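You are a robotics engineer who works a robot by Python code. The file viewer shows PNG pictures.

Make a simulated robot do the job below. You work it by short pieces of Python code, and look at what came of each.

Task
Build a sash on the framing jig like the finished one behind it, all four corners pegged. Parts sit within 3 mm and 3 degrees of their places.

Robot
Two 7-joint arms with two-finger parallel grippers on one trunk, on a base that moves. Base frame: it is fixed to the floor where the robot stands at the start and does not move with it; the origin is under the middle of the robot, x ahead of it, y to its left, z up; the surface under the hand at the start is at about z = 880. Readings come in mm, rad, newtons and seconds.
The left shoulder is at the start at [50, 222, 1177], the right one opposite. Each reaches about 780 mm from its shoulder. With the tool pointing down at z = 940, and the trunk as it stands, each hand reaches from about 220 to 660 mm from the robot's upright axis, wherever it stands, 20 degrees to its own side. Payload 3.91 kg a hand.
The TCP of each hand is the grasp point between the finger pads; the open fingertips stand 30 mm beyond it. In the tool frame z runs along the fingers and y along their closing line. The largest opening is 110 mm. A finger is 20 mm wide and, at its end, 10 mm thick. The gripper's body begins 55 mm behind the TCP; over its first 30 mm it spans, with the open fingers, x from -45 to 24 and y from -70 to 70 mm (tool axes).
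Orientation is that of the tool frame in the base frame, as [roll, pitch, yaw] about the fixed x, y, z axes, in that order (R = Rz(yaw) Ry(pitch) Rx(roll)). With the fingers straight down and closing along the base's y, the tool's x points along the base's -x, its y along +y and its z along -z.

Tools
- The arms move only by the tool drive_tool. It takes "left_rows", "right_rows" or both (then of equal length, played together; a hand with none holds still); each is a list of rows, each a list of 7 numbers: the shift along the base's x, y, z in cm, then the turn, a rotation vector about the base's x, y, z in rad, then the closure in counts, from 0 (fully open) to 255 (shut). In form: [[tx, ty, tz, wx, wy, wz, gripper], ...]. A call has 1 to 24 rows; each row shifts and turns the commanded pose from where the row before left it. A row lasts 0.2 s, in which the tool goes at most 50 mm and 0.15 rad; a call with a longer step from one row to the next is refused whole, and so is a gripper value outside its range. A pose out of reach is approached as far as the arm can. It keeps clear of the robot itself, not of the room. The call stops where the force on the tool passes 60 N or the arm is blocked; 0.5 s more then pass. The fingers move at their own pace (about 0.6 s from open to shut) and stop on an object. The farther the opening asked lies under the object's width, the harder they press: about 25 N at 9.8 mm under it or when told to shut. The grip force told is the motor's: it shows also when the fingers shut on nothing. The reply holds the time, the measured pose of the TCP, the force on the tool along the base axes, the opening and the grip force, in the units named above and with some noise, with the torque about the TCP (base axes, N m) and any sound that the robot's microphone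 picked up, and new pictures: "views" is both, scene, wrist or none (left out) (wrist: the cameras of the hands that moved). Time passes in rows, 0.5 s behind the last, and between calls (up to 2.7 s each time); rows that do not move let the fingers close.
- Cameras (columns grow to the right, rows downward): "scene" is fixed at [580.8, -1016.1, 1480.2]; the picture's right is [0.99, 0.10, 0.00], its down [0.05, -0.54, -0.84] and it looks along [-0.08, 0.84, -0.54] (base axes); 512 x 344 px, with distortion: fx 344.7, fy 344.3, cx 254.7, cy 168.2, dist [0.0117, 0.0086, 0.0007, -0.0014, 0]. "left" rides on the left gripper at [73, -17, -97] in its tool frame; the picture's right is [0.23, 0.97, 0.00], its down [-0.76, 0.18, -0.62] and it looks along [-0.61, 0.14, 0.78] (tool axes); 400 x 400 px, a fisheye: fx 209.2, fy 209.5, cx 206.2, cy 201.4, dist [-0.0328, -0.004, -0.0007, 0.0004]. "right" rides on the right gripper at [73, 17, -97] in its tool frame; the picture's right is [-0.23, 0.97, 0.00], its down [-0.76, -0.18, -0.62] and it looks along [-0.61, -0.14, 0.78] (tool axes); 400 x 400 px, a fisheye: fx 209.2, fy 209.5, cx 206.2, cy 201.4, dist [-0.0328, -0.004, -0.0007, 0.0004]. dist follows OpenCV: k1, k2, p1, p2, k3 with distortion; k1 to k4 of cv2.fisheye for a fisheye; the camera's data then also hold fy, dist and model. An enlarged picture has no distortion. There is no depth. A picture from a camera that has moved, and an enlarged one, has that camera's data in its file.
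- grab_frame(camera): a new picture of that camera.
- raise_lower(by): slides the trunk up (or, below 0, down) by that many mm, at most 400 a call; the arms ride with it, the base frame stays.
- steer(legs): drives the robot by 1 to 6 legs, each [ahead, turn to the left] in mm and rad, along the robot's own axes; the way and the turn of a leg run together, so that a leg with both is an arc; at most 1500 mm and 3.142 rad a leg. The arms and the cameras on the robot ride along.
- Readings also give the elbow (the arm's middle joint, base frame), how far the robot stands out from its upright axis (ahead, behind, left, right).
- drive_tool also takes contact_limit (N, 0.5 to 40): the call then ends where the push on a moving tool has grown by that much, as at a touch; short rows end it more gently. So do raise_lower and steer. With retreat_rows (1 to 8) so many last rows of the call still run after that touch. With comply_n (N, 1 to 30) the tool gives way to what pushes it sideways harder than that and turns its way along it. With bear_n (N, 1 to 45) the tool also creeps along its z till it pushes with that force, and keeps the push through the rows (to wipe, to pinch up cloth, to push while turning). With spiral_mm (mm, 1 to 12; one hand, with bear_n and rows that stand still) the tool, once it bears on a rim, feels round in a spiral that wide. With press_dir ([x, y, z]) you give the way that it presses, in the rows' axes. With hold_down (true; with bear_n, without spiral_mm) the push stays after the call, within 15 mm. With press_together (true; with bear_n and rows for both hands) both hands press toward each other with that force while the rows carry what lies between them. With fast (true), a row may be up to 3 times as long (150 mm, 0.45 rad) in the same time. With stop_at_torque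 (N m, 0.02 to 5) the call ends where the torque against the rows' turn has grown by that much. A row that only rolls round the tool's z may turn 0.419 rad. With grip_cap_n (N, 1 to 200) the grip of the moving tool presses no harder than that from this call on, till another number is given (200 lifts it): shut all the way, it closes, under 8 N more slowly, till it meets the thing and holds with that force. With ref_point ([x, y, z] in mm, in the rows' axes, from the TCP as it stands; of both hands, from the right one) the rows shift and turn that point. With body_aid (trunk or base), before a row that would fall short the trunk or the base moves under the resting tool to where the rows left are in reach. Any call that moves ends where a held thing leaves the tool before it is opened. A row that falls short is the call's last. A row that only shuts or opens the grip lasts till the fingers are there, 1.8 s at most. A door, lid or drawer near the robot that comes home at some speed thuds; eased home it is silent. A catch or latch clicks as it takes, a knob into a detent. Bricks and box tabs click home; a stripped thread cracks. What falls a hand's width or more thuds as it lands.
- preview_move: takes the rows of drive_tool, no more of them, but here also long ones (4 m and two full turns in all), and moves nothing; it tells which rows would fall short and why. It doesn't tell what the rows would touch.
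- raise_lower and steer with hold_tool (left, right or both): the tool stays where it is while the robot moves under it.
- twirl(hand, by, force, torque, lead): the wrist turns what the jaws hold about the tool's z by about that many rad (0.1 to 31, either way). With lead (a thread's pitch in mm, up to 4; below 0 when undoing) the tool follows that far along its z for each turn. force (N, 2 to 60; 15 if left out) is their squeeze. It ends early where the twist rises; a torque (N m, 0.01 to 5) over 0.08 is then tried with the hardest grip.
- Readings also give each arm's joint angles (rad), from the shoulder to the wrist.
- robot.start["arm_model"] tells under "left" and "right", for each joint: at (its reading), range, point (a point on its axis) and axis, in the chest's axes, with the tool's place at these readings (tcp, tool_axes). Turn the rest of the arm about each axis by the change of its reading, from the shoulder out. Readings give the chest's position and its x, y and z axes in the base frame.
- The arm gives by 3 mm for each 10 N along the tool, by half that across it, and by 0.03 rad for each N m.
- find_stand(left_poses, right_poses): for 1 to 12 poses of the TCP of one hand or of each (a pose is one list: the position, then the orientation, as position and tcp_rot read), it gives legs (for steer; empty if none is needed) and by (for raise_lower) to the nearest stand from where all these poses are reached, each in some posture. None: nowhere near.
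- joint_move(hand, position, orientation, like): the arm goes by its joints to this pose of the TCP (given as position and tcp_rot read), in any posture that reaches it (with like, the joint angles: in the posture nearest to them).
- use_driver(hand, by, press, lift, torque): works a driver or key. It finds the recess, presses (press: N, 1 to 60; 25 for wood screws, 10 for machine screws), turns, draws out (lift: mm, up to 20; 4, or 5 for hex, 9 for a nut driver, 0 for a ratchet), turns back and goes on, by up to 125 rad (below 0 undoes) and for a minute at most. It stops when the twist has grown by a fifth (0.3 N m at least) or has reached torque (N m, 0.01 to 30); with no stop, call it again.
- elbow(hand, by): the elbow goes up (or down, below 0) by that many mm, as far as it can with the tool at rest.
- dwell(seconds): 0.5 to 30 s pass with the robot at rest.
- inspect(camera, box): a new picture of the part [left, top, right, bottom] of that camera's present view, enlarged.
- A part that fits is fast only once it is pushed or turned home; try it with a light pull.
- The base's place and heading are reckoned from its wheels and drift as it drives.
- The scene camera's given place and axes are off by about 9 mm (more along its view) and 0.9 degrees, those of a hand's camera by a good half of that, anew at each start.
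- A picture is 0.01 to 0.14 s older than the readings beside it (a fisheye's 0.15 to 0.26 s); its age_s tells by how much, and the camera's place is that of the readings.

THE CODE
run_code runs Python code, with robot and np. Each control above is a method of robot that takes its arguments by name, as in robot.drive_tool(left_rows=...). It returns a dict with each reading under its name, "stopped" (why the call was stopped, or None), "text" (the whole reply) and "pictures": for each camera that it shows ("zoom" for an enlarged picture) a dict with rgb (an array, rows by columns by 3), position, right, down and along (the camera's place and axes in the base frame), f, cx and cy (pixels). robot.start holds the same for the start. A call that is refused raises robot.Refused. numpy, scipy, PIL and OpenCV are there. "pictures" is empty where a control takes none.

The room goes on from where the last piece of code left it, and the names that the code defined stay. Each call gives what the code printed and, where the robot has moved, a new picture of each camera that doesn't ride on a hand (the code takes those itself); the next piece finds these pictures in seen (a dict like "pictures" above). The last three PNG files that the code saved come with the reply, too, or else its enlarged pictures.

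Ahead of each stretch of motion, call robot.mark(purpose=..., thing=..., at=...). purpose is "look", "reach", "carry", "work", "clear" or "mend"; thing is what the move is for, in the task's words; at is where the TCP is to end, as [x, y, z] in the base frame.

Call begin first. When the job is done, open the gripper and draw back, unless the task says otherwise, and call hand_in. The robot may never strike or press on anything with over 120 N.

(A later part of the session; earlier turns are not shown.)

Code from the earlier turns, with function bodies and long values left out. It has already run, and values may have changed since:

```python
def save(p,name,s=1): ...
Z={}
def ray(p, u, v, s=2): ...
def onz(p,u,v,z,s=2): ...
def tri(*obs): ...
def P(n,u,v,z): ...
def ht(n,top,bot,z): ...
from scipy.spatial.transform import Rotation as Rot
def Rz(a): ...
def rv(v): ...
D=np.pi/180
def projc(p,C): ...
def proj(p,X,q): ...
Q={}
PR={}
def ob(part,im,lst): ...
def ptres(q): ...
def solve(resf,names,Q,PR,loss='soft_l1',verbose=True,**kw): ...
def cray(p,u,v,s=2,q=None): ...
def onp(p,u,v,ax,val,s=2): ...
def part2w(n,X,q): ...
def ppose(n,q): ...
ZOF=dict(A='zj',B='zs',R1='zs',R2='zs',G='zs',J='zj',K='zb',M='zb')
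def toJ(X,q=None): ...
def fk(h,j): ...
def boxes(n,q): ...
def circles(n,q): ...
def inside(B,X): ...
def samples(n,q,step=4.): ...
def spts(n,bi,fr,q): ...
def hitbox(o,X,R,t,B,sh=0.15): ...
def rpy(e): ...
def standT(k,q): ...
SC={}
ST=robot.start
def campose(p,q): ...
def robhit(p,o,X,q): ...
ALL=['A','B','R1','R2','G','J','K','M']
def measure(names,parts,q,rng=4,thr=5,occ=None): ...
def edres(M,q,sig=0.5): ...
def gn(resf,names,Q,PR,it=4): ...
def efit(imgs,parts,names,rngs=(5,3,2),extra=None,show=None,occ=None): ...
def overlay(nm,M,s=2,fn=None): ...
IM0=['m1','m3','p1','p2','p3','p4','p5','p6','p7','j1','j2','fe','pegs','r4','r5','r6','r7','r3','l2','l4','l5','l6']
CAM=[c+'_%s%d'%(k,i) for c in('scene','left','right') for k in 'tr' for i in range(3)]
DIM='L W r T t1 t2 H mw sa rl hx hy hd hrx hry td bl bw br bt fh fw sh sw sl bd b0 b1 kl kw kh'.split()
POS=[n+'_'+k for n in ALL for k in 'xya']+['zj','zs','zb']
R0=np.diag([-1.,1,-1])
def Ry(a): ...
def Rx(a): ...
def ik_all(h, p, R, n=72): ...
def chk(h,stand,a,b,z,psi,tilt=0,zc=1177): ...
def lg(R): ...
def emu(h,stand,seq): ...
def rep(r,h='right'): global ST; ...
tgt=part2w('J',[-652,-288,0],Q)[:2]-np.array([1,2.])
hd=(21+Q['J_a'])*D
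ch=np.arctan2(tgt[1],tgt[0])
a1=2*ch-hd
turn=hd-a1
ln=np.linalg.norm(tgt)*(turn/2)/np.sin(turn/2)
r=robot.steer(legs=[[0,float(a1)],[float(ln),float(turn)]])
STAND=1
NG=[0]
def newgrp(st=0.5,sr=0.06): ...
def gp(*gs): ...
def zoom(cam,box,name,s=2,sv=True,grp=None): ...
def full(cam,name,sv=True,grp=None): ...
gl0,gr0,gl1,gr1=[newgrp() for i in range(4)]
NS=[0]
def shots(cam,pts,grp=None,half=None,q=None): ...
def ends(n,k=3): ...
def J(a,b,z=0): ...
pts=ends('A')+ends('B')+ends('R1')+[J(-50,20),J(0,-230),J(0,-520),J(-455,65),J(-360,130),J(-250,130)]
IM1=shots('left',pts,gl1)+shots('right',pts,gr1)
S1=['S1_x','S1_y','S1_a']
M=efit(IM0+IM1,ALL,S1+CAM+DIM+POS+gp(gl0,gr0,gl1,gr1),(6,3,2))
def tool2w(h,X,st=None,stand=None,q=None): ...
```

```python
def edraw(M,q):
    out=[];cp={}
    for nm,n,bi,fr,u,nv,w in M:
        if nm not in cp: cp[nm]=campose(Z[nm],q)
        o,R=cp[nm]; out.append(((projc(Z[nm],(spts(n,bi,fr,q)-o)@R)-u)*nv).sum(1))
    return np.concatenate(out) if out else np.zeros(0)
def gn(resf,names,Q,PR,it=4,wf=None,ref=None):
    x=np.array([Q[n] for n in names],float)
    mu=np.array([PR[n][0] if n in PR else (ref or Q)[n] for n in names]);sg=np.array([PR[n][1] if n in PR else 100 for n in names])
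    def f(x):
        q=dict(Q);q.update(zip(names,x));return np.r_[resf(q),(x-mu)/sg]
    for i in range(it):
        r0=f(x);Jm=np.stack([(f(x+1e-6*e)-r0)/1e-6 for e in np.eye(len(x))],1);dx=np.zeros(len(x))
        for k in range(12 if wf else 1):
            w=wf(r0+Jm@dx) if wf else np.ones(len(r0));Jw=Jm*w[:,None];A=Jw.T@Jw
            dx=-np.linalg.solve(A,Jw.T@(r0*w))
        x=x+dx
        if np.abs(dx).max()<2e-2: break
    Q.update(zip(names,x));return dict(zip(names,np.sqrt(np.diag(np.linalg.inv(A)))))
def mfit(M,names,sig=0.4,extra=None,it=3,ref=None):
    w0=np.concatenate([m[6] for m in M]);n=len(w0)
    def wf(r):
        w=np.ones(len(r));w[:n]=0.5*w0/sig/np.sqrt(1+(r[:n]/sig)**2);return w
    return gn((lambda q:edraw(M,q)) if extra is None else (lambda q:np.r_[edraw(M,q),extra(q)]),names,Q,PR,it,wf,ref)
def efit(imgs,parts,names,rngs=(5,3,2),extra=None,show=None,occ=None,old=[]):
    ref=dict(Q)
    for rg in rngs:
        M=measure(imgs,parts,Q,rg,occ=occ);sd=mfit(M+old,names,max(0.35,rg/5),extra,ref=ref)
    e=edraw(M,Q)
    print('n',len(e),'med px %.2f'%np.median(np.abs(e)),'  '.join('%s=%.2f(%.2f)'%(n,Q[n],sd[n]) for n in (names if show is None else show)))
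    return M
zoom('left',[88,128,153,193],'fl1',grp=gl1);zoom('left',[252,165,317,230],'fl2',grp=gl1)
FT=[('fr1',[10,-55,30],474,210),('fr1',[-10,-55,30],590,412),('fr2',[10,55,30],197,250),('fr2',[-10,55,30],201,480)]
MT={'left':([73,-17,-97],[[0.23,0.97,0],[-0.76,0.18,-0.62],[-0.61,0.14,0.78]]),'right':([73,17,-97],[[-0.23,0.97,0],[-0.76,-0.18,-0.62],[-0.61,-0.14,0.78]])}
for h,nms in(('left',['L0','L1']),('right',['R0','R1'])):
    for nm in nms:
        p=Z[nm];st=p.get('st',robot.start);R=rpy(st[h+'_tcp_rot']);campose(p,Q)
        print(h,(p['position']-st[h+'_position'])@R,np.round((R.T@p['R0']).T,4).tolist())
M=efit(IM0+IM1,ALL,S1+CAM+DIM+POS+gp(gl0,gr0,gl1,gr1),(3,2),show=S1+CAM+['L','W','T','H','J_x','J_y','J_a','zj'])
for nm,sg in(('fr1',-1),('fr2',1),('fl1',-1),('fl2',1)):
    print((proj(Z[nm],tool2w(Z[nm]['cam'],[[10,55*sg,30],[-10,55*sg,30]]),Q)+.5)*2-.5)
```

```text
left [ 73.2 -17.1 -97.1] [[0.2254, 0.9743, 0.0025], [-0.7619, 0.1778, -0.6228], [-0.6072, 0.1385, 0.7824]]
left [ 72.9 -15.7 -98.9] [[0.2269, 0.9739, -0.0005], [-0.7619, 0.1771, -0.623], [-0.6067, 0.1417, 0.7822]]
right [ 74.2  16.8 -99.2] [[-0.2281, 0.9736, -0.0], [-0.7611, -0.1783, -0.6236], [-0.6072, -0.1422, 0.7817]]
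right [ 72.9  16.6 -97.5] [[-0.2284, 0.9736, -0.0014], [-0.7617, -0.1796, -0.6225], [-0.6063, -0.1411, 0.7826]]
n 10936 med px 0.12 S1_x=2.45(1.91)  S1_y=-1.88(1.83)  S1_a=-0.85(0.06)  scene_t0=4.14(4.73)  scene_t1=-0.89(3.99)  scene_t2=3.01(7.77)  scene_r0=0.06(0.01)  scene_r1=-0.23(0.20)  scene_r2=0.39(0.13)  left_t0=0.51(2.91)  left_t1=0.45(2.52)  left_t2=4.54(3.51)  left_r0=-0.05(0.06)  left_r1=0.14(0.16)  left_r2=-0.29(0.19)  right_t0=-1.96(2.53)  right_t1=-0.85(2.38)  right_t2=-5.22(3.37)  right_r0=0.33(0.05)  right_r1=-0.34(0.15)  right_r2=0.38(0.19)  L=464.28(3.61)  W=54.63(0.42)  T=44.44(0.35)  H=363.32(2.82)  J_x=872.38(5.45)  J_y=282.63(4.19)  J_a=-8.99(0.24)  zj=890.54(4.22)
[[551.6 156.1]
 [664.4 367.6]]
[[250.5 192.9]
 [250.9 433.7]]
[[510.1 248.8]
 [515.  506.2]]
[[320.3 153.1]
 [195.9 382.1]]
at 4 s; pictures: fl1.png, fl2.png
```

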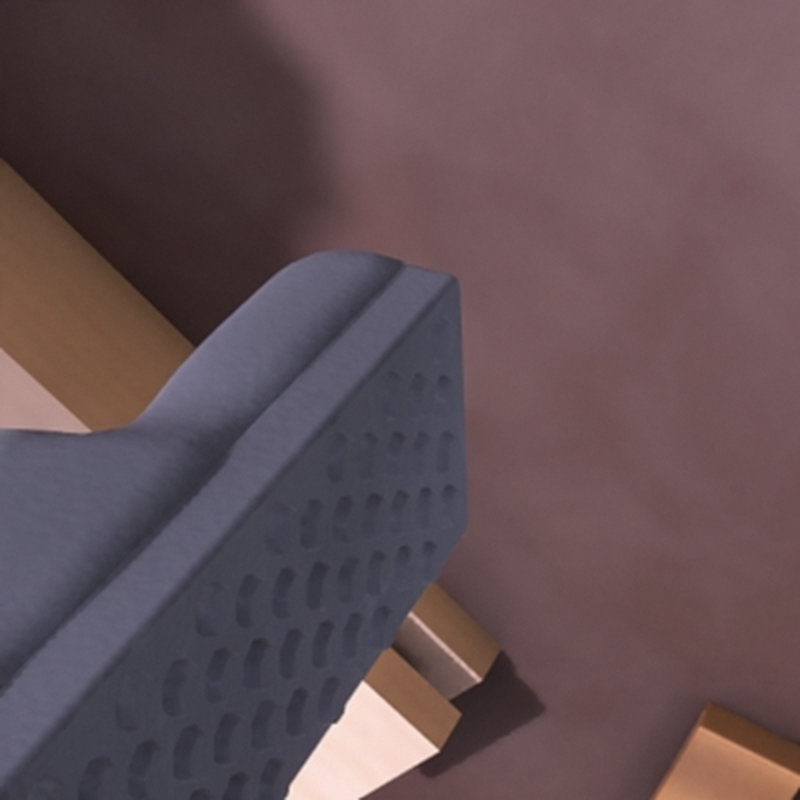

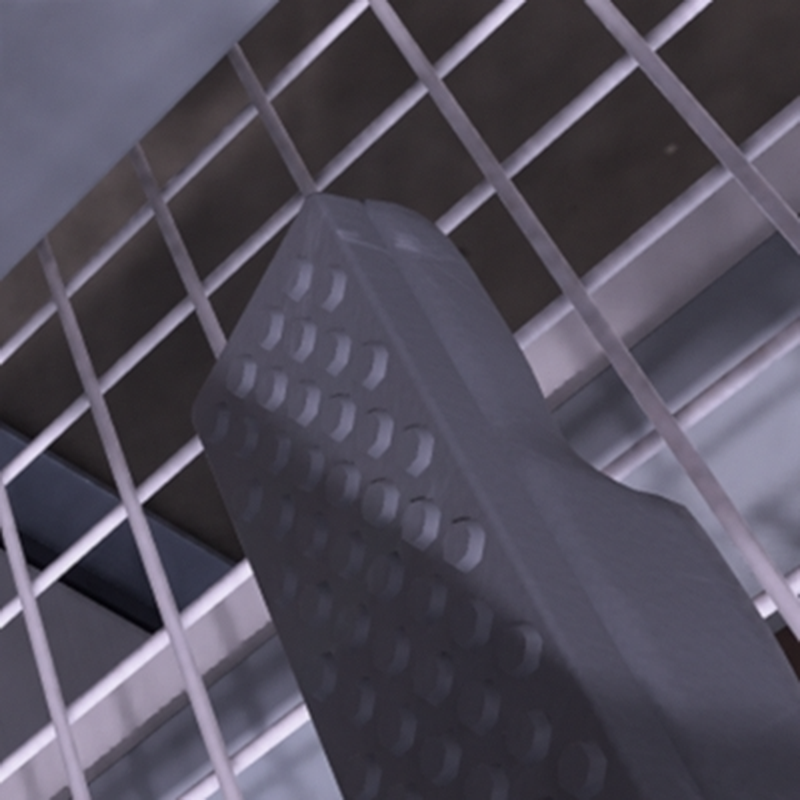

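```python
FT+=[('fl1',[10,-55,30],460,275),('fl1',[-10,-55,30],468,530),('fl2',[10,55,30],314,190),('fl2',[-10,55,30],190,416)]
MN={}
for h,sg in(('left',-1),('right',1)):
    al=np.array([-0.6068,-0.1413*sg,0.7822]);al/=np.linalg.norm(al);ri=np.array([-17*sg,73,0.]);ri/=np.linalg.norm(ri)
    MN[h]=(np.array([73,17*sg,-97.]),np.stack([ri,np.cross(al,ri),al],1))
def tproj(p,X,q):
    c=p['cam'];o,R=MN[c];o=o+R@np.array([q[c+'_t%d'%i] for i in range(3)]);R=R@rv([q[c+'_r%d'%i]*D for i in range(3)])
    return projc(p,(np.atleast_2d(X)-o)@R)
Q.update(pw=10,py=55.3,pz=30);PR.update(pw=(10,1),py=(55.3,0.5),pz=(30,0.8))
def ftres(q):
    return np.concatenate([((tproj(Z[nm],np.sign(X)*[q['pw'],q['py'],q['pz']],q)[0]+.5)*2-.5-[u,v])/3 for nm,X,u,v in FT])
for k in PR:
    if k[0]=='g' and '_t' in k: PR[k]=(0,0.7)
M=efit(IM0+IM1,ALL,S1+CAM+DIM+POS+gp(gl0,gr0,gl1,gr1)+['pw','py','pz'],(3,2),extra=ftres)
print(ftres(Q))
```

```text
n 11044 med px 0.13 S1_x=1.99(0.91)  S1_y=-2.40(0.93)  S1_a=-0.85(0.06)  scene_t0=3.72(1.76)  scene_t1=-3.21(1.71)  scene_t2=13.47(2.54)  scene_r0=0.06(0.01)  scene_r1=-0.27(0.07)  scene_r2=0.36(0.04)  left_t0=3.34(0.21)  left_t1=-0.72(0.52)  left_t2=6.63(1.29)  left_r0=-0.03(0.05)  left_r1=0.17(0.07)  left_r2=-0.32(0.06)  right_t0=2.41(0.20)  right_t1=-3.99(0.52)  right_t2=-4.46(1.36)  right_r0=0.33(0.05)  right_r1=-0.29(0.06)  right_r2=0.33(0.06)  L=461.59(1.22)  W=54.32(0.14)  r=12.05(0.04)  T=44.18(0.12)  t1=14.68(0.06)  t2=29.09(0.08)  H=361.21(0.96)  mw=22.39(0.14)  sa=54.36(0.16)  rl=360.79(0.96)  hx=27.12(0.08)  hy=21.15(0.07)  hd=10.12(0.06)  hrx=21.07(0.08)  hry=27.29(0.10)  td=10.50(0.08)  bl=302.54(0.81)  bw=34.23(0.10)  br=10.16(0.06)  bt=22.11(0.17)  fh=29.50(0.11)  fw=29.25(0.09)  sh=11.73(0.12)  sw=29.24(0.14)  sl=101.10(0.29)  bd=452.17(1.19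)  b0=-532.16(1.41)  b1=68.58(0.22)  kl=190.63(0.52)  kw=40.13(0.13)  kh=25.84(0.11)  A_x=648.92(1.38)  A_y=57.16(0.68)  A_a=-123.24(0.08)  B_x=588.08(1.30)  B_y=-263.39(0.92)  B_a=171.03(0.08)  R1_x=572.19(1.32)  R1_y=-362.47(1.12)  R1_a=171.55(0.08)  R2_x=557.09(1.35)  R2_y=-461.63(1.35)  R2_a=170.46(0.08)  G_x=537.80(1.41)  G_y=-582.67(1.64)  G_a=171.36(0.08)  J_x=868.07(1.92)  J_y=285.39(1.17)  J_a=-8.93(0.08)  K_x=590.00(1.40)  K_y=460.17(1.37)  K_a=-8.84(0.09)  M_x=922.42(2.03)  M_y=-191.29(1.07)  M_a=-8.93(0.08)  zj=890.26(1.83)  zs=898.39(1.81)  zb=878.31(1.85)  g1_t0=-0.45(0.56)  g1_t1=0.13(0.61)  g1_t2=0.20(0.42)  g1_r0=0.05(0.05)  g1_r1=-0.03(0.05)  g1_r2=0.00(0.05)  g2_t0=0.41(0.56)  g2_t1=-0.19(0.61)  g2_t2=-0.39(0.40)  g2_r0=0.02(0.04)  g2_r1=0.01(0.05)  g2_r2=-0.02(0.05)  g3_t0=-0.20(0.56)  g3_t1=0.09(0.61)  g3_t2=-0.55(0.41)  g3_r0=-0.05(0.05)  g3_r1=0.03(0.05)  g3_r2=-0.00(0.05)  g4_t0=0.21(0.56)  g4_t1=-0.10(0.61)  g4_t2=0.75(0.40)  g4_r0=-0.01(0.04)  g4_r1=-0.02(0.05)  g4_r2=-0.01(0.05)  pw=9.70(0.12)  py=55.29(0.46)  pz=29.80(0.77)
[ 0.2 -0.   0.1  0.6 -0.1 -0.9 -0.1 -0.  -0.2  0.4  0.1 -0.1 -0.1  0.3  0.2 -0.4]
at 4 s; pictures: none, as the robot has not moved
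```

```python
def j2r(p,R):
    RJ,tJ=ppose('J',Q);Rs,ts=standT(STAND,Q);return Rs.T@(RJ@np.array(p,float)+tJ-ts),Rs.T@RJ@R
def r2j(p,R):
    RJ,tJ=ppose('J',Q);Rs,ts=standT(STAND,Q);return RJ.T@(Rs@np.array(p,float)+ts-tJ),RJ.T@Rs@R
def ori(psi,tilt=0,roll=0): return Rx(roll*D)@Ry(-tilt*D)@Rz(psi*D)@R0
def cnt(w): return float(np.clip(round(255*(1-w/110)),0,255))
def meas(h,st=None):
    st=st or ST;return np.array(st[h+'_position'],float),rpy(st[h+'_tcp_rot'])
CMD={h:meas(h) for h in('left','right')};GR={'left':0.,'right':0.};PSI={'left':21.,'right':21.}
def state5(h,pr_=None):
    p,R=r2j(*(pr_ or CMD[h]));ro,ti,ps=Rot.from_matrix(R@R0).as_euler('XYZ')/D
    ps+=360*round((PSI[h]-ps)/360);return np.r_[p,ps,-ti,ro]
def plan(h,wps,vmax=44,wmax=0.14,rad=30,acc=2.5,minrows=2):
    W=[state5(h)]+[np.r_[w,[0]*(6-len(w))].astype(float) for w in wps]
    P=[W[0]]
    for i in range(1,len(W)-1):
        a,b,c=W[i-1:i+2];la=np.linalg.norm((b-a)[:3])+1e-9;lc=np.linalg.norm((c-b)[:3])+1e-9
        s=b+(a-b)*min(rad/la,0.5);e=b+(c-b)*min(rad/lc,0.5)
        P+=[(1-t)**2*s+2*t*(1-t)*b+t*t*e for t in np.linspace(0,1,9)]
    P=np.array(P+[W[-1]]);d=np.diff(P,axis=0)
    u=np.r_[0,np.cumsum(np.maximum(np.linalg.norm(d[:,:3],axis=1)/vmax,np.linalg.norm(d[:,3:],axis=1)*D/wmax)+1e-9)]
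    n=minrows
    while True:
        k=np.arange(n)+1.;v=np.minimum(1,np.minimum(k,n+1-k)/(acc+.5))
        if v.sum()>=u[-1]: break
        n+=1
    us=np.cumsum(v)/v.sum()*u[-1]
    return np.stack([np.interp(us,u,P[:,i]) for i in range(6)],1)
def mkrows(h,S,g):
    p,R=CMD[h];rows=[]
    gs=g if hasattr(g,'__len__') else [g]*len(S)
    for s,gg in zip(S,gs):
        pn,Rn=j2r(s[:3],ori(*s[3:]));rows.append([float(x) for x in [*((pn-p)/10),*lg(Rn@R.T),gg]]);p,R=pn,Rn
    return rows,(p,R)
def run(h,S,g=None,prev=True,**kw):
    g=GR[h] if g is None else g;gs=list(g) if hasattr(g,'__len__') else [g]*len(S)
    assert len(S)<=24,len(S)
    rows,end=mkrows(h,S,gs)
    if prev:
        t=robot.preview_move(**{h+'_rows':rows})['text']
        if 'every row is in reach' not in t: print(t);raise Exception('short')
    r=rep(robot.drive_tool(**{h+'_rows':rows},**kw),h);GR[h]=gs[-1];PSI[h]=S[-1][3]
    CMD[h]=end if r['stopped'] is None else meas(h)
    ex=[l for l in r['text'].split('\n') if not l.startswith(('left_','right_','time_s','trunk t','robot x','stands','chest'))]
    print('   j cmd',np.round(S[-1],2).tolist(),'meas',np.round(state5(h,meas(h)),2).tolist(),'chest z',r['chest position'][2],ex)
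    return r
def go(h,wps,g=None,vmax=44,wmax=0.14,rad=30,acc=2.5,minrows=2,**kw): return run(h,plan(h,wps,vmax,wmax,rad,acc,minrows),g,**kw)
def mark(purpose,thing,pj): robot.mark(purpose=purpose,thing=thing,at=[round(float(x),1) for x in j2r(pj[:3],np.eye(3))[0]])
def pj(n,X): return toJ(part2w(n,X,Q))
def aj(n): return Q[n+'_a']-Q['J_a']
MOLD=M
g=pj('A',[0,21,62]);mark('reach','stile on the framing jig',g)
r=go('right',[[g[0],g[1],112,aj('A')+180]],cnt(70));print(r['right_joint angles'])
gr2=newgrp(0.7);full('right','R2',grp=gr2)
```

```text
t 6.1 stop: None | pos [667.7, 54.2, 1001.3] [3.139, 0.0, -2.136] F [0.3, 0.0, 0.8] M [0.0, -0.01, -0.02] open 70.1 gf 0.2
   j cmd [-161.91, -268.13, 112.0, 65.7, 0.0, 0.0] meas [-159.48, -268.6, 111.04, 65.7, -0.14, 0.06] chest z 1176.7 ["right joints allow a turn about the tool's z of: [5.76, 0.0]"]
[1.571, 0.707, -1.524, 1.766, -1.56, 1.618, -2.862]
at 6 s; pictures: scene, R2.png
```

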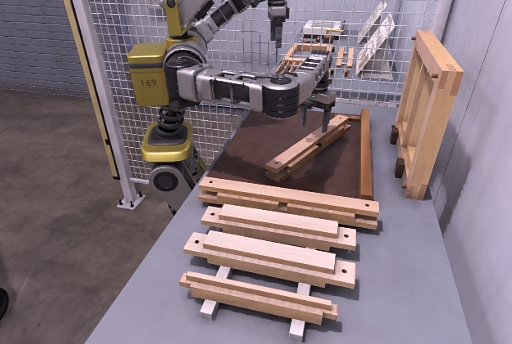

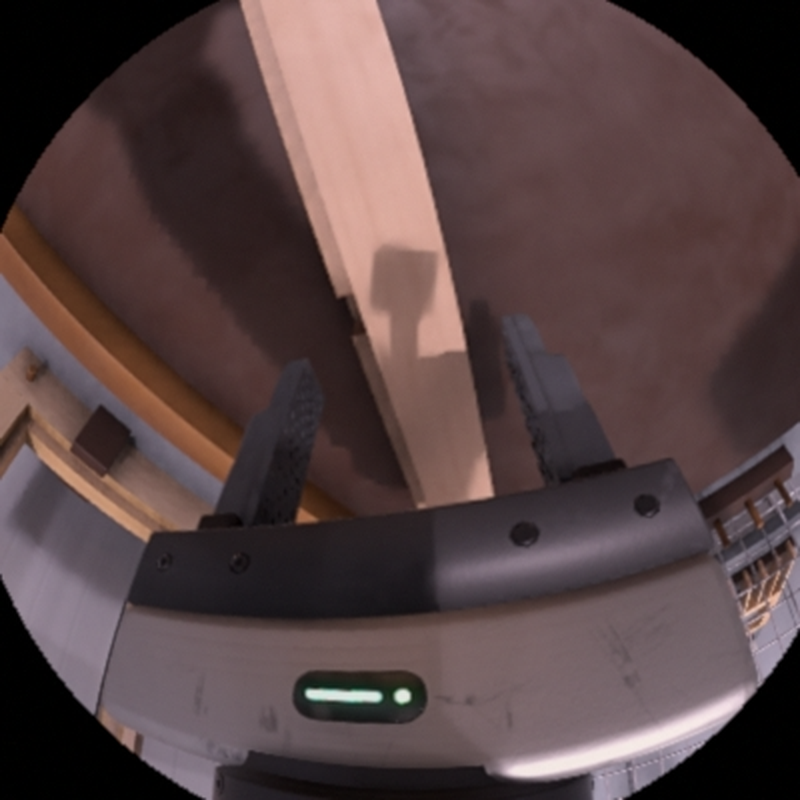

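```python
def tcpvis(nm,q=None):
    q=q or Q;p=Z[nm];c=p['cam'];o,R=campose(p,q);om,Rm=MN[c]
    om=om+Rm@np.array([q[c+'_t%d'%i] for i in range(3)]);Rm=Rm@rv([q[c+'_r%d'%i]*D for i in range(3)])
    Rt=R@Rm.T;t=o-Rt@om;Rs,ts=standT(p.get('stand',0),q);return Rs.T@(t-ts),Rs.T@Rt
IM2=shots('right',[part2w('A',[x,y,40],Q) for x in(-60,0,50,100) for y in(0,48)]+[J(0,-430),J(0,-330),J(0,-250),J(-303,130),J(130,-430,20)],gr2)
M=efit(IM2,['A','J','K'],gp(gr2),(8,4))
GS=[gl0,gr0,gl1,gr1,gr2];PP=['pw','py','pz'];SH=S1+CAM+['L','W','T','H','J_x','J_y','J_a','zj','pz']
M=efit(IM2,['A','J','K'],S1+CAM+DIM+POS+gp(*GS)+PP,(3,2),extra=ftres,old=MOLD,show=SH+gp(gr2))
MOLD=MOLD+M
np.set_printoptions(precision=2)
print('vis',state5('right',tcpvis(IM2[0])),'meas',state5('right',meas('right')),'cmd',state5('right'),'tgt',pj('A',[0,21,62]),aj('A')+180)
```

```text
n 580 med px 0.24 g5_t0=-1.50(0.21)  g5_t1=-0.58(0.25)  g5_t2=1.21(0.17)  g5_r0=0.08(0.03)  g5_r1=0.12(0.04)  g5_r2=-0.25(0.02)
n 599 med px 0.15 S1_x=1.68(0.83)  S1_y=-1.79(0.82)  S1_a=-0.94(0.06)  scene_t0=4.34(1.64)  scene_t1=-2.40(1.32)  scene_t2=11.98(2.06)  scene_r0=0.06(0.01)  scene_r1=-0.29(0.07)  scene_r2=0.35(0.04)  left_t0=3.26(0.20)  left_t1=-0.74(0.52)  left_t2=6.65(1.17)  left_r0=-0.03(0.05)  left_r1=0.21(0.07)  left_r2=-0.37(0.06)  right_t0=2.31(0.19)  right_t1=-3.88(0.51)  right_t2=-4.53(1.23)  right_r0=0.37(0.04)  right_r1=-0.27(0.06)  right_r2=0.37(0.06)  L=462.37(0.91)  W=54.41(0.11)  T=44.26(0.09)  H=361.81(0.71)  J_x=868.88(1.44)  J_y=286.04(1.05)  J_a=-8.92(0.08)  zj=889.40(1.42)  pz=29.80(0.77)  g5_t0=-0.77(0.47)  g5_t1=-0.62(0.53)  g5_t2=0.96(0.43)  g5_r0=0.03(0.04)  g5_r1=0.11(0.04)  g5_r2=-0.16(0.04)
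vis [-162.23 -270.84  113.81   65.39   -0.07    0.01] meas [-160.64 -269.57  111.9    65.59   -0.14    0.06] cmd [-163.08 -269.09  112.87   65.58   -0.     -0.  ] tgt [-162.16 -268.57   62.  ] 65.70145116185267
at 6 s; pictures: 084_zoom.png, 085_zoom.png, 086_zoom.png
```

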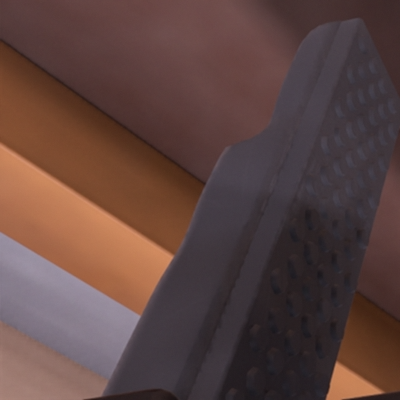

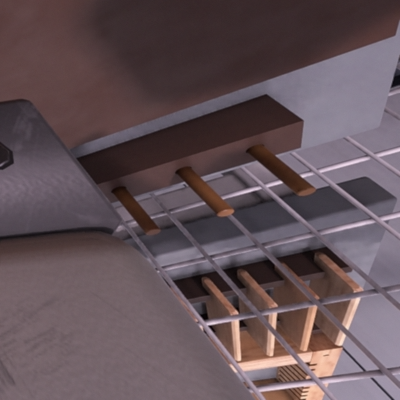

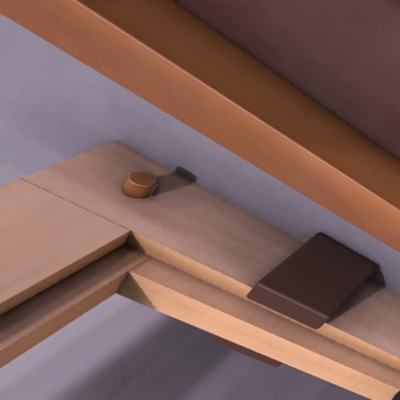

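```python
CMD['right']=tcpvis(IM2[0])
g=pj('A',[0,21,62.5])
S=plan('right',[[*g,aj('A')+180]],vmax=22,acc=1.5);S=np.r_[S,[S[-1]]*4]
r=run('right',S,[cnt(62)]*(len(S)-3)+[255.]*3)
gr3=newgrp(0.7,0.1);full('right','R3',grp=gr3)
IM3=shots('right',[part2w('A',[x,y,40],Q) for x in(-40,0,30,60,90) for y in(0,48)]+[J(0,-430),J(0,-330),J(0,-250),J(130,-430,20)],gr3)
M=efit(IM3,['A','J'],gp(gr3),(8,4,2))
print('vis',state5('right',tcpvis(IM3[0])))
_=zoom('scene',[270,105,356,163],'s')
```

```text
t 8.2 stop: None | pos [668.0, 58.0, 950.8] [-3.141, -0.002, -2.129] F [0.1, 0.1, 0.3] M [-0.02, 0.01, 0.06] open 41.8 gf 25.2
   j cmd [-162.16, -268.57, 62.5, 65.7, 0.0, 0.0] meas [-160.87, -265.76, 61.4, 65.99, -0.02, -0.12] chest z 1176.7 ["right joints allow a turn about the tool's z of: [5.934, 0.0]"]
n 311 med px 0.12 g6_t0=1.12(0.34)  g6_t1=0.07(0.41)  g6_t2=-1.09(0.09)  g6_r0=0.05(0.05)  g6_r1=-0.05(0.05)  g6_r2=0.13(0.03)
vis [-161.49 -266.58   61.54   66.13   -0.      0.02]
at 8 s; pictures: scene, R3.png, s.png
```

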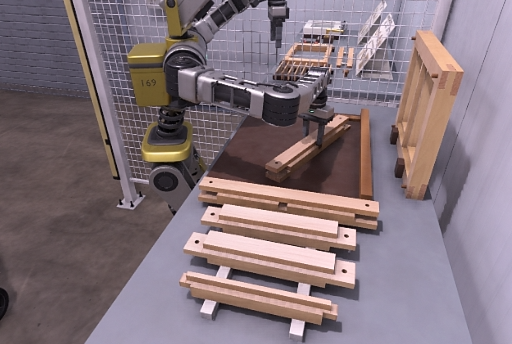

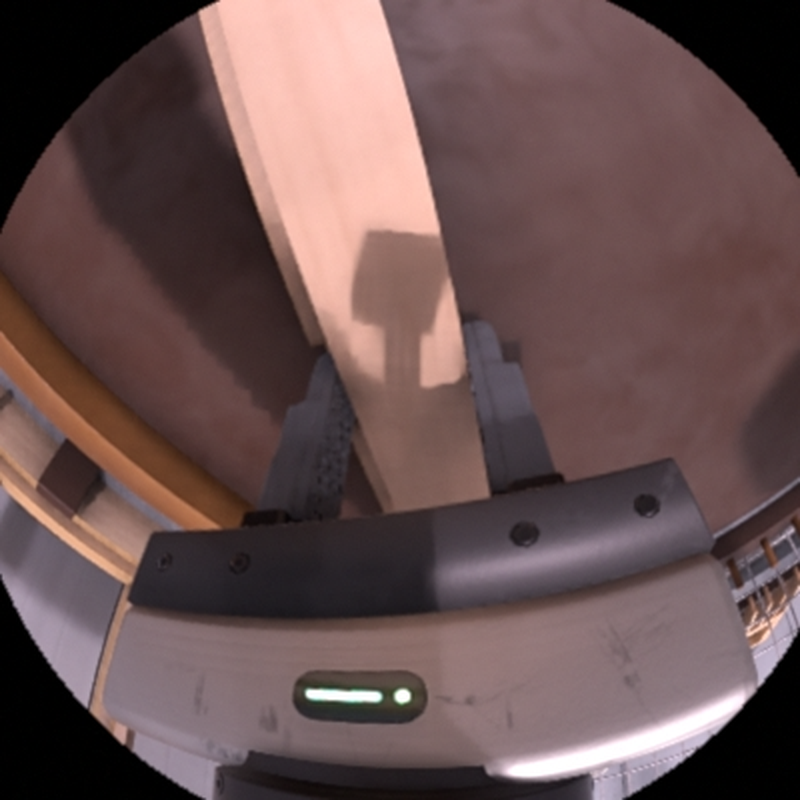

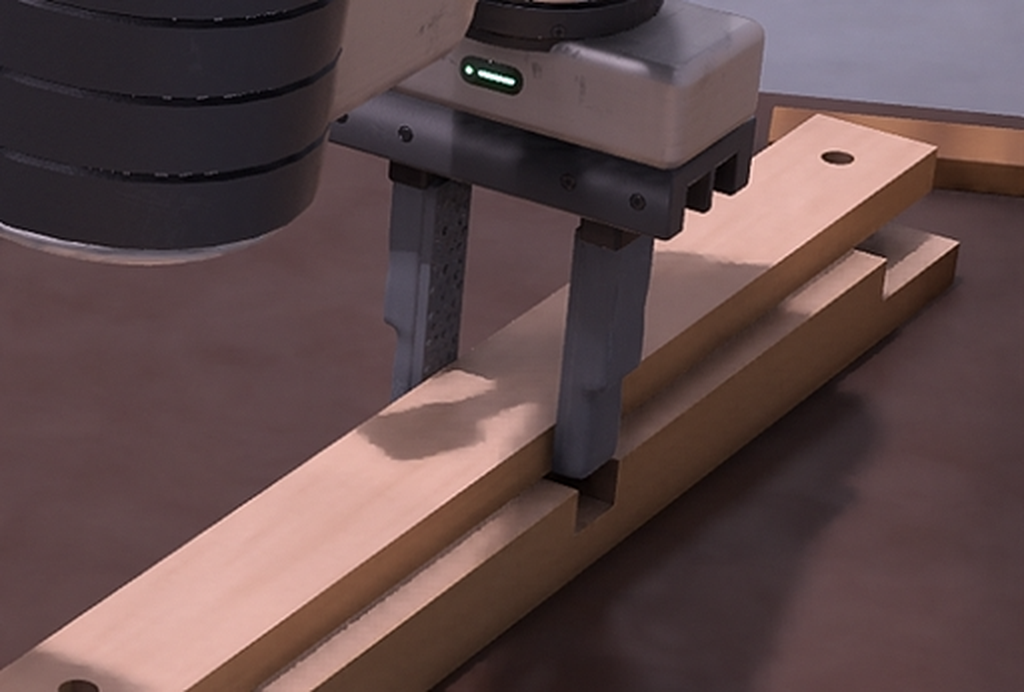

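```python
CMD['right']=tcpvis(IM3[0])
def setpose(n,R,t):
    a,p_,r_=Rot.from_matrix(R).as_euler('ZYX')/D
    v=lg(Rz(-a*D)@R)/D
    Q.update({n+'_x':t[0],n+'_y':t[1],n+'_z':t[2],n+'_a':a,n+'_r':v[0],n+'_p':v[1]})
def flat(n,zof='zj'):
    for k in 'zrp': Q.pop(n+'_'+k,None)
    ZOF[n]=zof
def toolw(h,pr_=None):
    p,R=pr_ or CMD[h];Rs,ts=standT(STAND,Q);return Rs@R,Rs@p+ts
HELD={}
def attach(h,n,pr_=None):
    Rt,tt=toolw(h,pr_);R,t=ppose(n,Q);HELD[h]=(n,Rt.T@R,Rt.T@(t-tt))
def follow(h,pr_=None):
    n,R,t=HELD[h];Rt,tt=toolw(h,pr_);setpose(n,Rt@R,Rt@t+tt)
def P6(n): return [n+'_'+k for k in 'xyzarp']
def P3(n): return [n+'_'+k for k in 'xya']
attach('right','A')
mark('carry','stile to the fence of the framing jig',[-21,-231,62])
r=go('right',[[-161.5,-266.5,80,66.1],[-163,-265,112,62]],vmax=20,acc=1.5,rad=10)
follow('right');I=shots('scene',ends('A'));M=efit(I,['A'],P6('A'),(10,5,2));_=overlay(I[0],M,fn='o1.png')
```

```text
t 9.4 stop: None | pos [666.9, 60.2, 1002.1] [-3.137, 0.002, -2.205] F [0.8, -0.4, -4.8] M [0.01, 0.0, -0.01] open 41.8 gf 24.5
   j cmd [-163.0, -265.0, 112.0, 62.0, 0.0, 0.0] meas [-162.27, -263.73, 112.7, 61.64, 0.29, -0.02] chest z 1176.7 ["right joints allow a turn about the tool's z of: [5.76, -0.175]"]
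n 707 med px 0.08 A_x=650.68(0.11)  A_y=60.01(0.90)  A_z=940.99(0.44)  A_a=-127.68(0.04)  A_r=0.15(0.10)  A_p=0.14(0.03)
at 9 s; pictures: scene, o1.png
```

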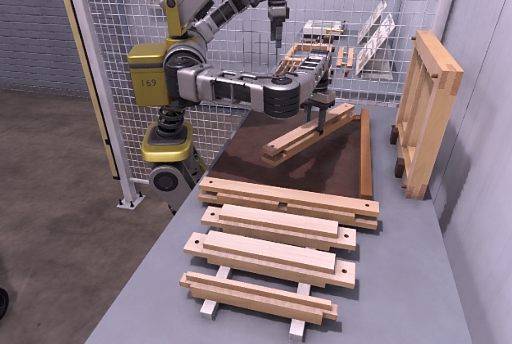

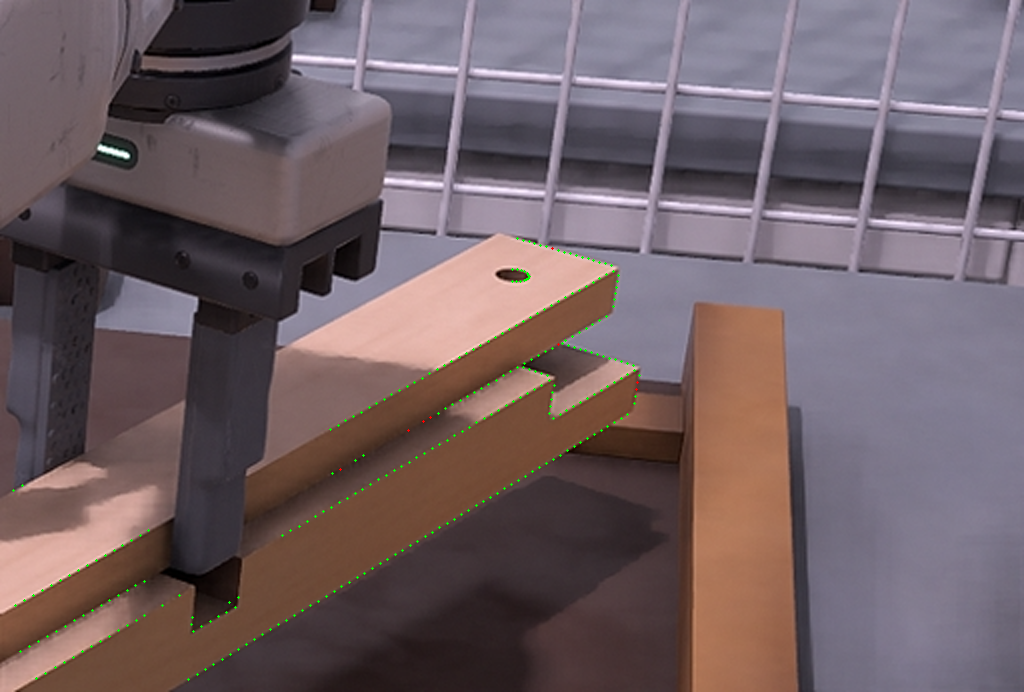

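```python
def golong(h,wps,g=None,**kw):
    S=plan(h,wps,**kw);k=int(np.ceil(len(S)/24));print('rows',len(S))
    gs=[GR[h] if g is None else g]*len(S) if not hasattr(g,'__len__') else g
    for idx in np.array_split(np.arange(len(S)),k):
        r=run(h,S[idx],[gs[i] for i in idx])
        if r['stopped']: break
    return r
S=plan('right',[[-163,-255,114,-25],[-29,-240,110,-90]],wmax=0.146,acc=2.5,rad=25);print(len(S))
r=run('right',S)
if not r['stopped']:
    follow('right');I=shots('scene',ends('A'));M=efit(I,['A'],P6('A'),(12,5,2))
    print(pj('A',[[231,0,0],[-231,0,0]]))
    e=pj('A',[[231,0,0],[-231,0,0]])
    if e[:,0].max()<-3 and e[:,1].max()<-3 and e[:,2].min()>44:
        r=go('right',[[-28,-238,68,-90]],vmax=20,acc=1.5)
        follow('right');I=shots('scene',ends('A'));M=efit(I,['A'],P6('A'),(12,5,2));print(pj('A',[[231,0,0],[-231,0,0]]))
    _=overlay(I[0],M,fn='o1.png');full('right','R4')
```

```text
21
t 14.0 stop: None | pos [802.0, 64.7, 999.1] [3.138, -0.002, 1.43] F [-0.4, 0.2, -4.9] M [0.0, 0.0, -0.02] open 41.7 gf 25.2
   j cmd [-29.0, -240.0, 110.0, -90.0, 0.0, 0.0] meas [-29.1, -240.54, 109.7, -90.09, 0.21, 0.11] chest z 1177.2 ["right joints allow a turn about the tool's z of: [3.491, -2.269]"]
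n 652 med px 0.19 A_x=825.48(0.16)  A_y=52.02(0.83)  A_z=938.27(0.62)  A_a=80.90(0.02)  A_r=-0.29(0.09)  A_p=-0.03(0.13)
[[  -5.88   -6.92   48.99]
 [  -7.34 -468.91   48.76]]
t 15.6 stop: None | pos [802.7, 65.6, 957.5] [-3.141, 0.001, 1.427] F [0.0, 0.1, -4.6] M [0.01, -0.01, 0.05] open 41.7 gf 25.3
   j cmd [-28.0, -238.0, 68.0, -90.0, 0.0, 0.0] meas [-28.53, -239.55, 68.1, -90.27, -0.03, -0.06] chest z 1177.2 ["right joints allow a turn about the tool's z of: [3.491, -2.269]"]
n 639 med px 0.21 A_x=826.55(0.17)  A_y=52.33(0.87)  A_z=897.31(0.67)  A_a=80.68(0.02)  A_r=-0.15(0.09)  A_p=-0.00(0.13)
[[  -3.98   -6.45    7.91]
 [  -7.22 -468.44    7.91]]
at 16 s; pictures: scene, o1.png, R4.png
```

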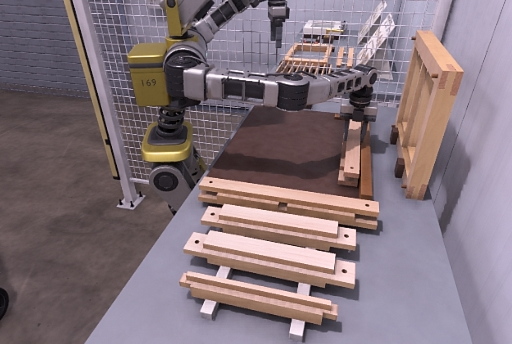

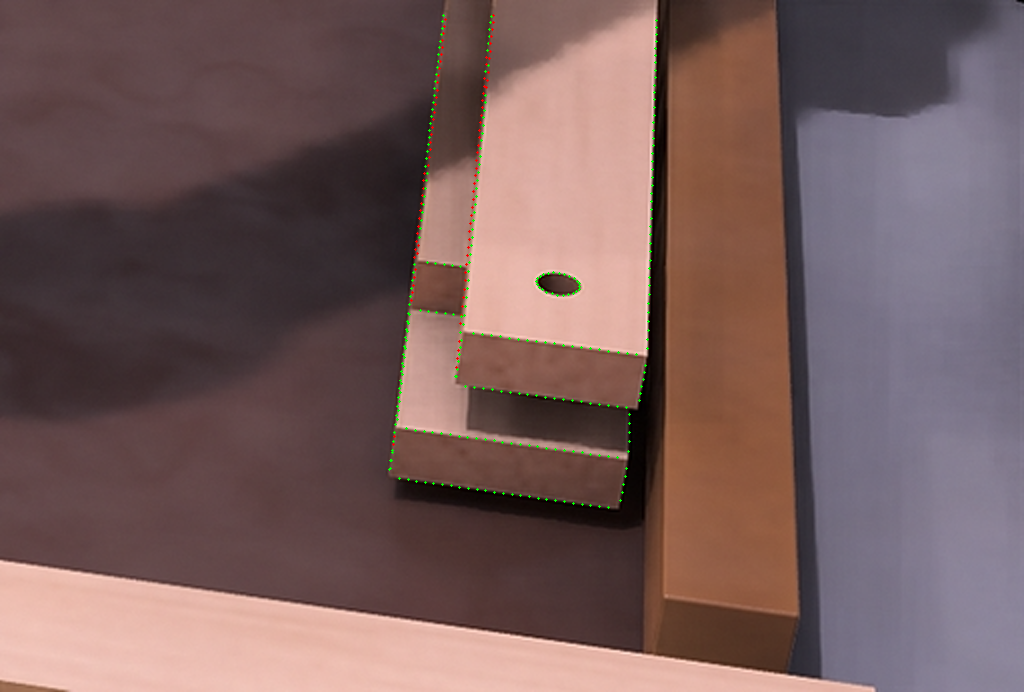

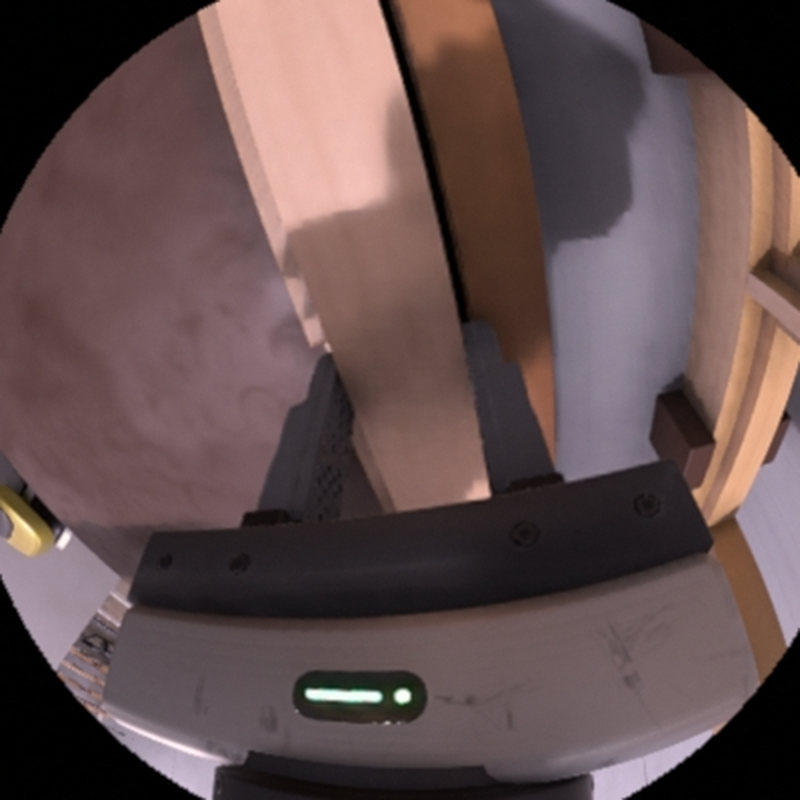

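```python
def rel(h,*ds):
    s=state5(h);out=[]
    for d in ds:
        s=s+np.r_[d,[0]*(6-len(d))];out.append(s)
    return np.array(out)
r=run('right',rel('right',[1.5,2,-3,.15],[1.5,2,-3,.15],[1,2,-1.4,.05],[0.5,1.5,0],[1,0,0],[1,0,0],[0],[0],[0]),contact_limit=14)
follow('right');gl=newgrp(0.8,0.08)
I=shots('scene',ends('A'))+shots('left',[J(-30,-10),J(-30,-130),J(-30,-230),J(-30,-400),J(-455,65),J(-303,130)],gl)
M=efit(I,['A','J','K'],P6('A')+gp(gl),(8,4,2));print(pj('A',[[231,0,0],[-231,0,0]]));print(I)
overlay(I[0],M,fn='o1.png');_=overlay([i for i in I if i[0]=='l'][0],M,fn='o2.png')
```

```text
t 17.6 stop: None | pos [809.9, 70.4, 951.3] [-3.138, 0.003, 1.436] F [-4.2, -6.9, 0.0] M [0.05, -0.02, 0.05] open 41.7 gf 25.2
   j cmd [-21.5, -230.5, 60.6, -89.65, 0.0, 0.0] meas [-22.07, -233.8, 61.9, -89.75, -0.21, -0.17] chest z 1177.0 ["right joints allow a turn about the tool's z of: [3.665, -2.269]"]
n 1477 med px 0.10 A_x=832.48(0.06)  A_y=57.85(0.12)  A_z=890.24(0.16)  A_a=81.21(0.02)  A_r=0.11(0.08)  A_p=0.10(0.03)  g7_t0=-1.94(0.38)  g7_t1=0.18(0.29)  g7_t2=-0.23(0.24)  g7_r0=0.08(0.03)  g7_r1=0.06(0.05)  g7_r2=0.12(0.02)
[[  -1.12   -0.08    0.43]
 [  -0.07 -462.08    1.26]]
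['s8_0', 's8_1', 'l9_0', 'l9_1', 'l9_3', 'l9_4', 'l9_5']
at 18 s; pictures: scene, o1.png, o2.png
```

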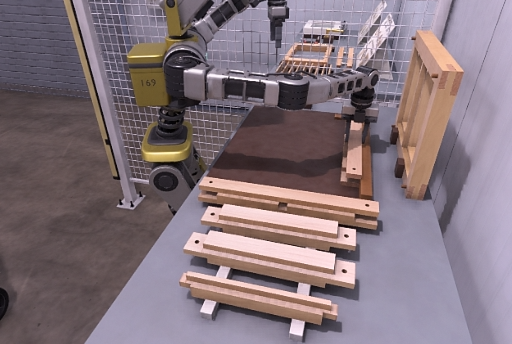

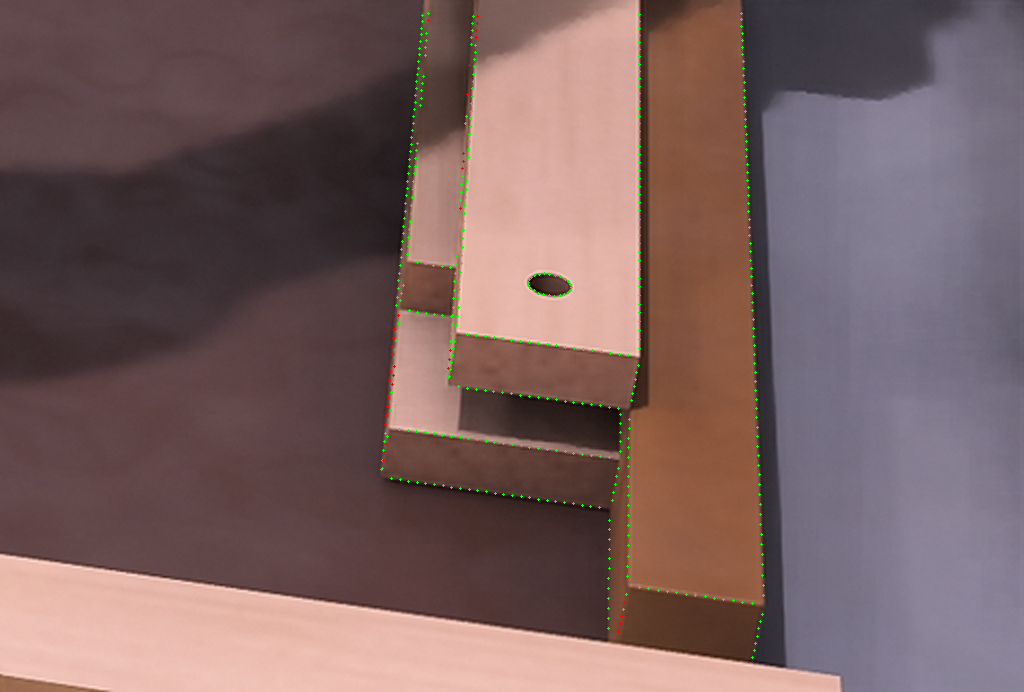

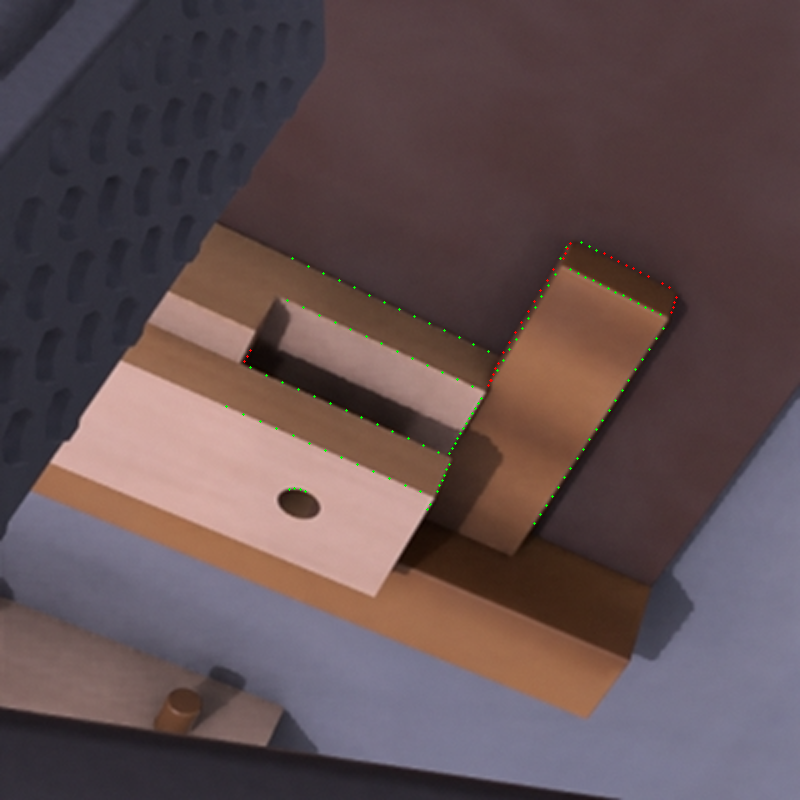

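```python
def robhit(p,o,X,q):
    st=p.get('st',robot.start);Rs,ts=standT(p.get('stand',0),q);out=np.zeros(len(X),bool)
    for h in('left','right'):
        R=Rs@rpy(st[h+'_tcp_rot']);t=Rs@np.array(st[h+'_position'])+ts;w=st[h+'_opening']/2
        B=np.array([[-10,w,0,10,w+10,30],[-10,-w-10,0,10,-w,30],[-11,w,-55,11,w+16,6],[-11,-w-16,-55,11,-w,6],[-14,w-1,-60,14,w+18,-46],[-14,-w-18,-60,14,-w+1,-46],[-45,-70,-85,23,70,-55],[-60,-60,-190,26,60,-85]])
        out|=hitbox(o,X,R,t,B,-2 if p['cam']==h else -5)
        ch=np.array(st['chest position']);CA=np.array(st['chest axes']).T
        pts=(fk(h,st[h+'_joint angles'])[2]@CA.T+ch)@Rs.T+ts
        d=X-o;l=np.linalg.norm(d,axis=1);d=d/l[:,None]
        for a,b,rad in[(pts[1],pts[3],75),(pts[3],pts[5],55)]:
            for s in np.linspace(0,1,8):
                c=a+s*(b-a)-o;tt=np.clip(d@c,0,l);out|=np.linalg.norm(c-d*tt[:,None],axis=1)<rad
    return out
r=run('right',rel('right',[0.8,-0.7,-0.4,-0.15],[0],[0]),contact_limit=14)
mark('clear','stile at the fence',[-21,-232,115])
s=state5('right');g=pj('R1',[0,27.2,37])
r=run('right',[s,s],cnt(64))
mark('reach','first rail',g)
r=go('right',[[s[0]-1,s[1],135,s[3]],[g[0],g[1]+30,135,aj('R1')-360],[g[0],g[1],104,aj('R1')-360]],cnt(74),rad=35)
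flat('A');gl=newgrp(0.8,0.08);gr=newgrp(0.7,0.08)
LP=[J(-30,-10),J(-30,-130),J(-30,-230),J(-30,-400),J(-455,65),J(-303,130)]
I=shots('scene',ends('A'))+shots('left',LP,gl)
M=efit(I,['A','J','K'],P3('A')+gp(gl),(6,3,2));print(pj('A',[[231,0,0],[-231,0,0]]))
I=shots('right',[part2w(n,[x,y,30],Q) for n in('R1','B','R2') for x in(40,-20,-80) for y in(0,54)],gr)
M=efit(I,['R1','B','R2','G','J'],gp(gr),(8,4,2));print('vis',state5('right',tcpvis(I[0])),g,aj('R1'));_=full('right','R4')
```

```text
t 18.4 stop: None | pos [810.0, 70.4, 951.4] [-3.136, 0.003, 1.436] F [-6.4, -4.3, -0.6] M [0.01, 0.07, -0.01] open 41.7 gf 24.6
   j cmd [-20.7, -231.2, 60.2, -89.8, 0.0, 0.0] meas [-21.97, -233.79, 62.0, -89.75, -0.32, -0.17] chest z 1177.0 ["right joints allow a turn about the tool's z of: [3.665, -2.269]"]
t 20.4 stop: None | pos [810.0, 70.4, 951.4] [-3.136, 0.003, 1.434] F [-0.3, -0.8, -0.1] M [0.02, -0.01, 0.01] open 63.7 gf 0.5
   j cmd [-20.7, -231.2, 60.2, -89.8, -0.0, -0.0] meas [-21.97, -233.79, 62.0, -89.87, -0.32, -0.17] chest z 1177.7 ["right joints allow a turn about the tool's z of: [3.665, -2.269]"]
t 24.1 stop: None | pos [574.1, -384.5, 993.5] [-3.141, 0.0, -0.137] F [0.7, 0.5, -0.4] M [-0.01, 0.02, -0.05] open 74.0 gf 0.0
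   j cmd [-191.72, -714.32, 104.0, -179.52, 0.0, 0.0] meas [-192.49, -717.01, 104.1, -179.88, -0.0, 0.03] chest z 1177.2 ["right joints allow a turn about the tool's z of: [2.618, -3.142]"]
n 2367 med px 0.12 A_x=832.44(0.02)  A_y=57.78(0.05)  A_a=81.20(0.01)  g8_t0=-2.73(0.25)  g8_t1=1.35(0.26)  g8_t2=1.97(0.20)  g8_r0=0.01(0.03)  g8_r1=0.06(0.03)  g8_r2=0.13(0.02)
[[  -1.07   -0.15    0.  ]
 [  -0.17 -462.15    0.  ]]
n 677 med px 0.50 g9_t0=1.38(0.12)  g9_t1=-2.24(0.10)  g9_t2=-1.30(0.05)  g9_r0=0.16(0.03)  g9_r1=0.00(0.03)  g9_r2=0.17(0.02)
vis [-192.41 -718.36  102.37 -179.88   -0.08    0.21] [-191.72 -714.32   45.14] 180.4820054652134
at 24 s; pictures: scene, R4.png
```

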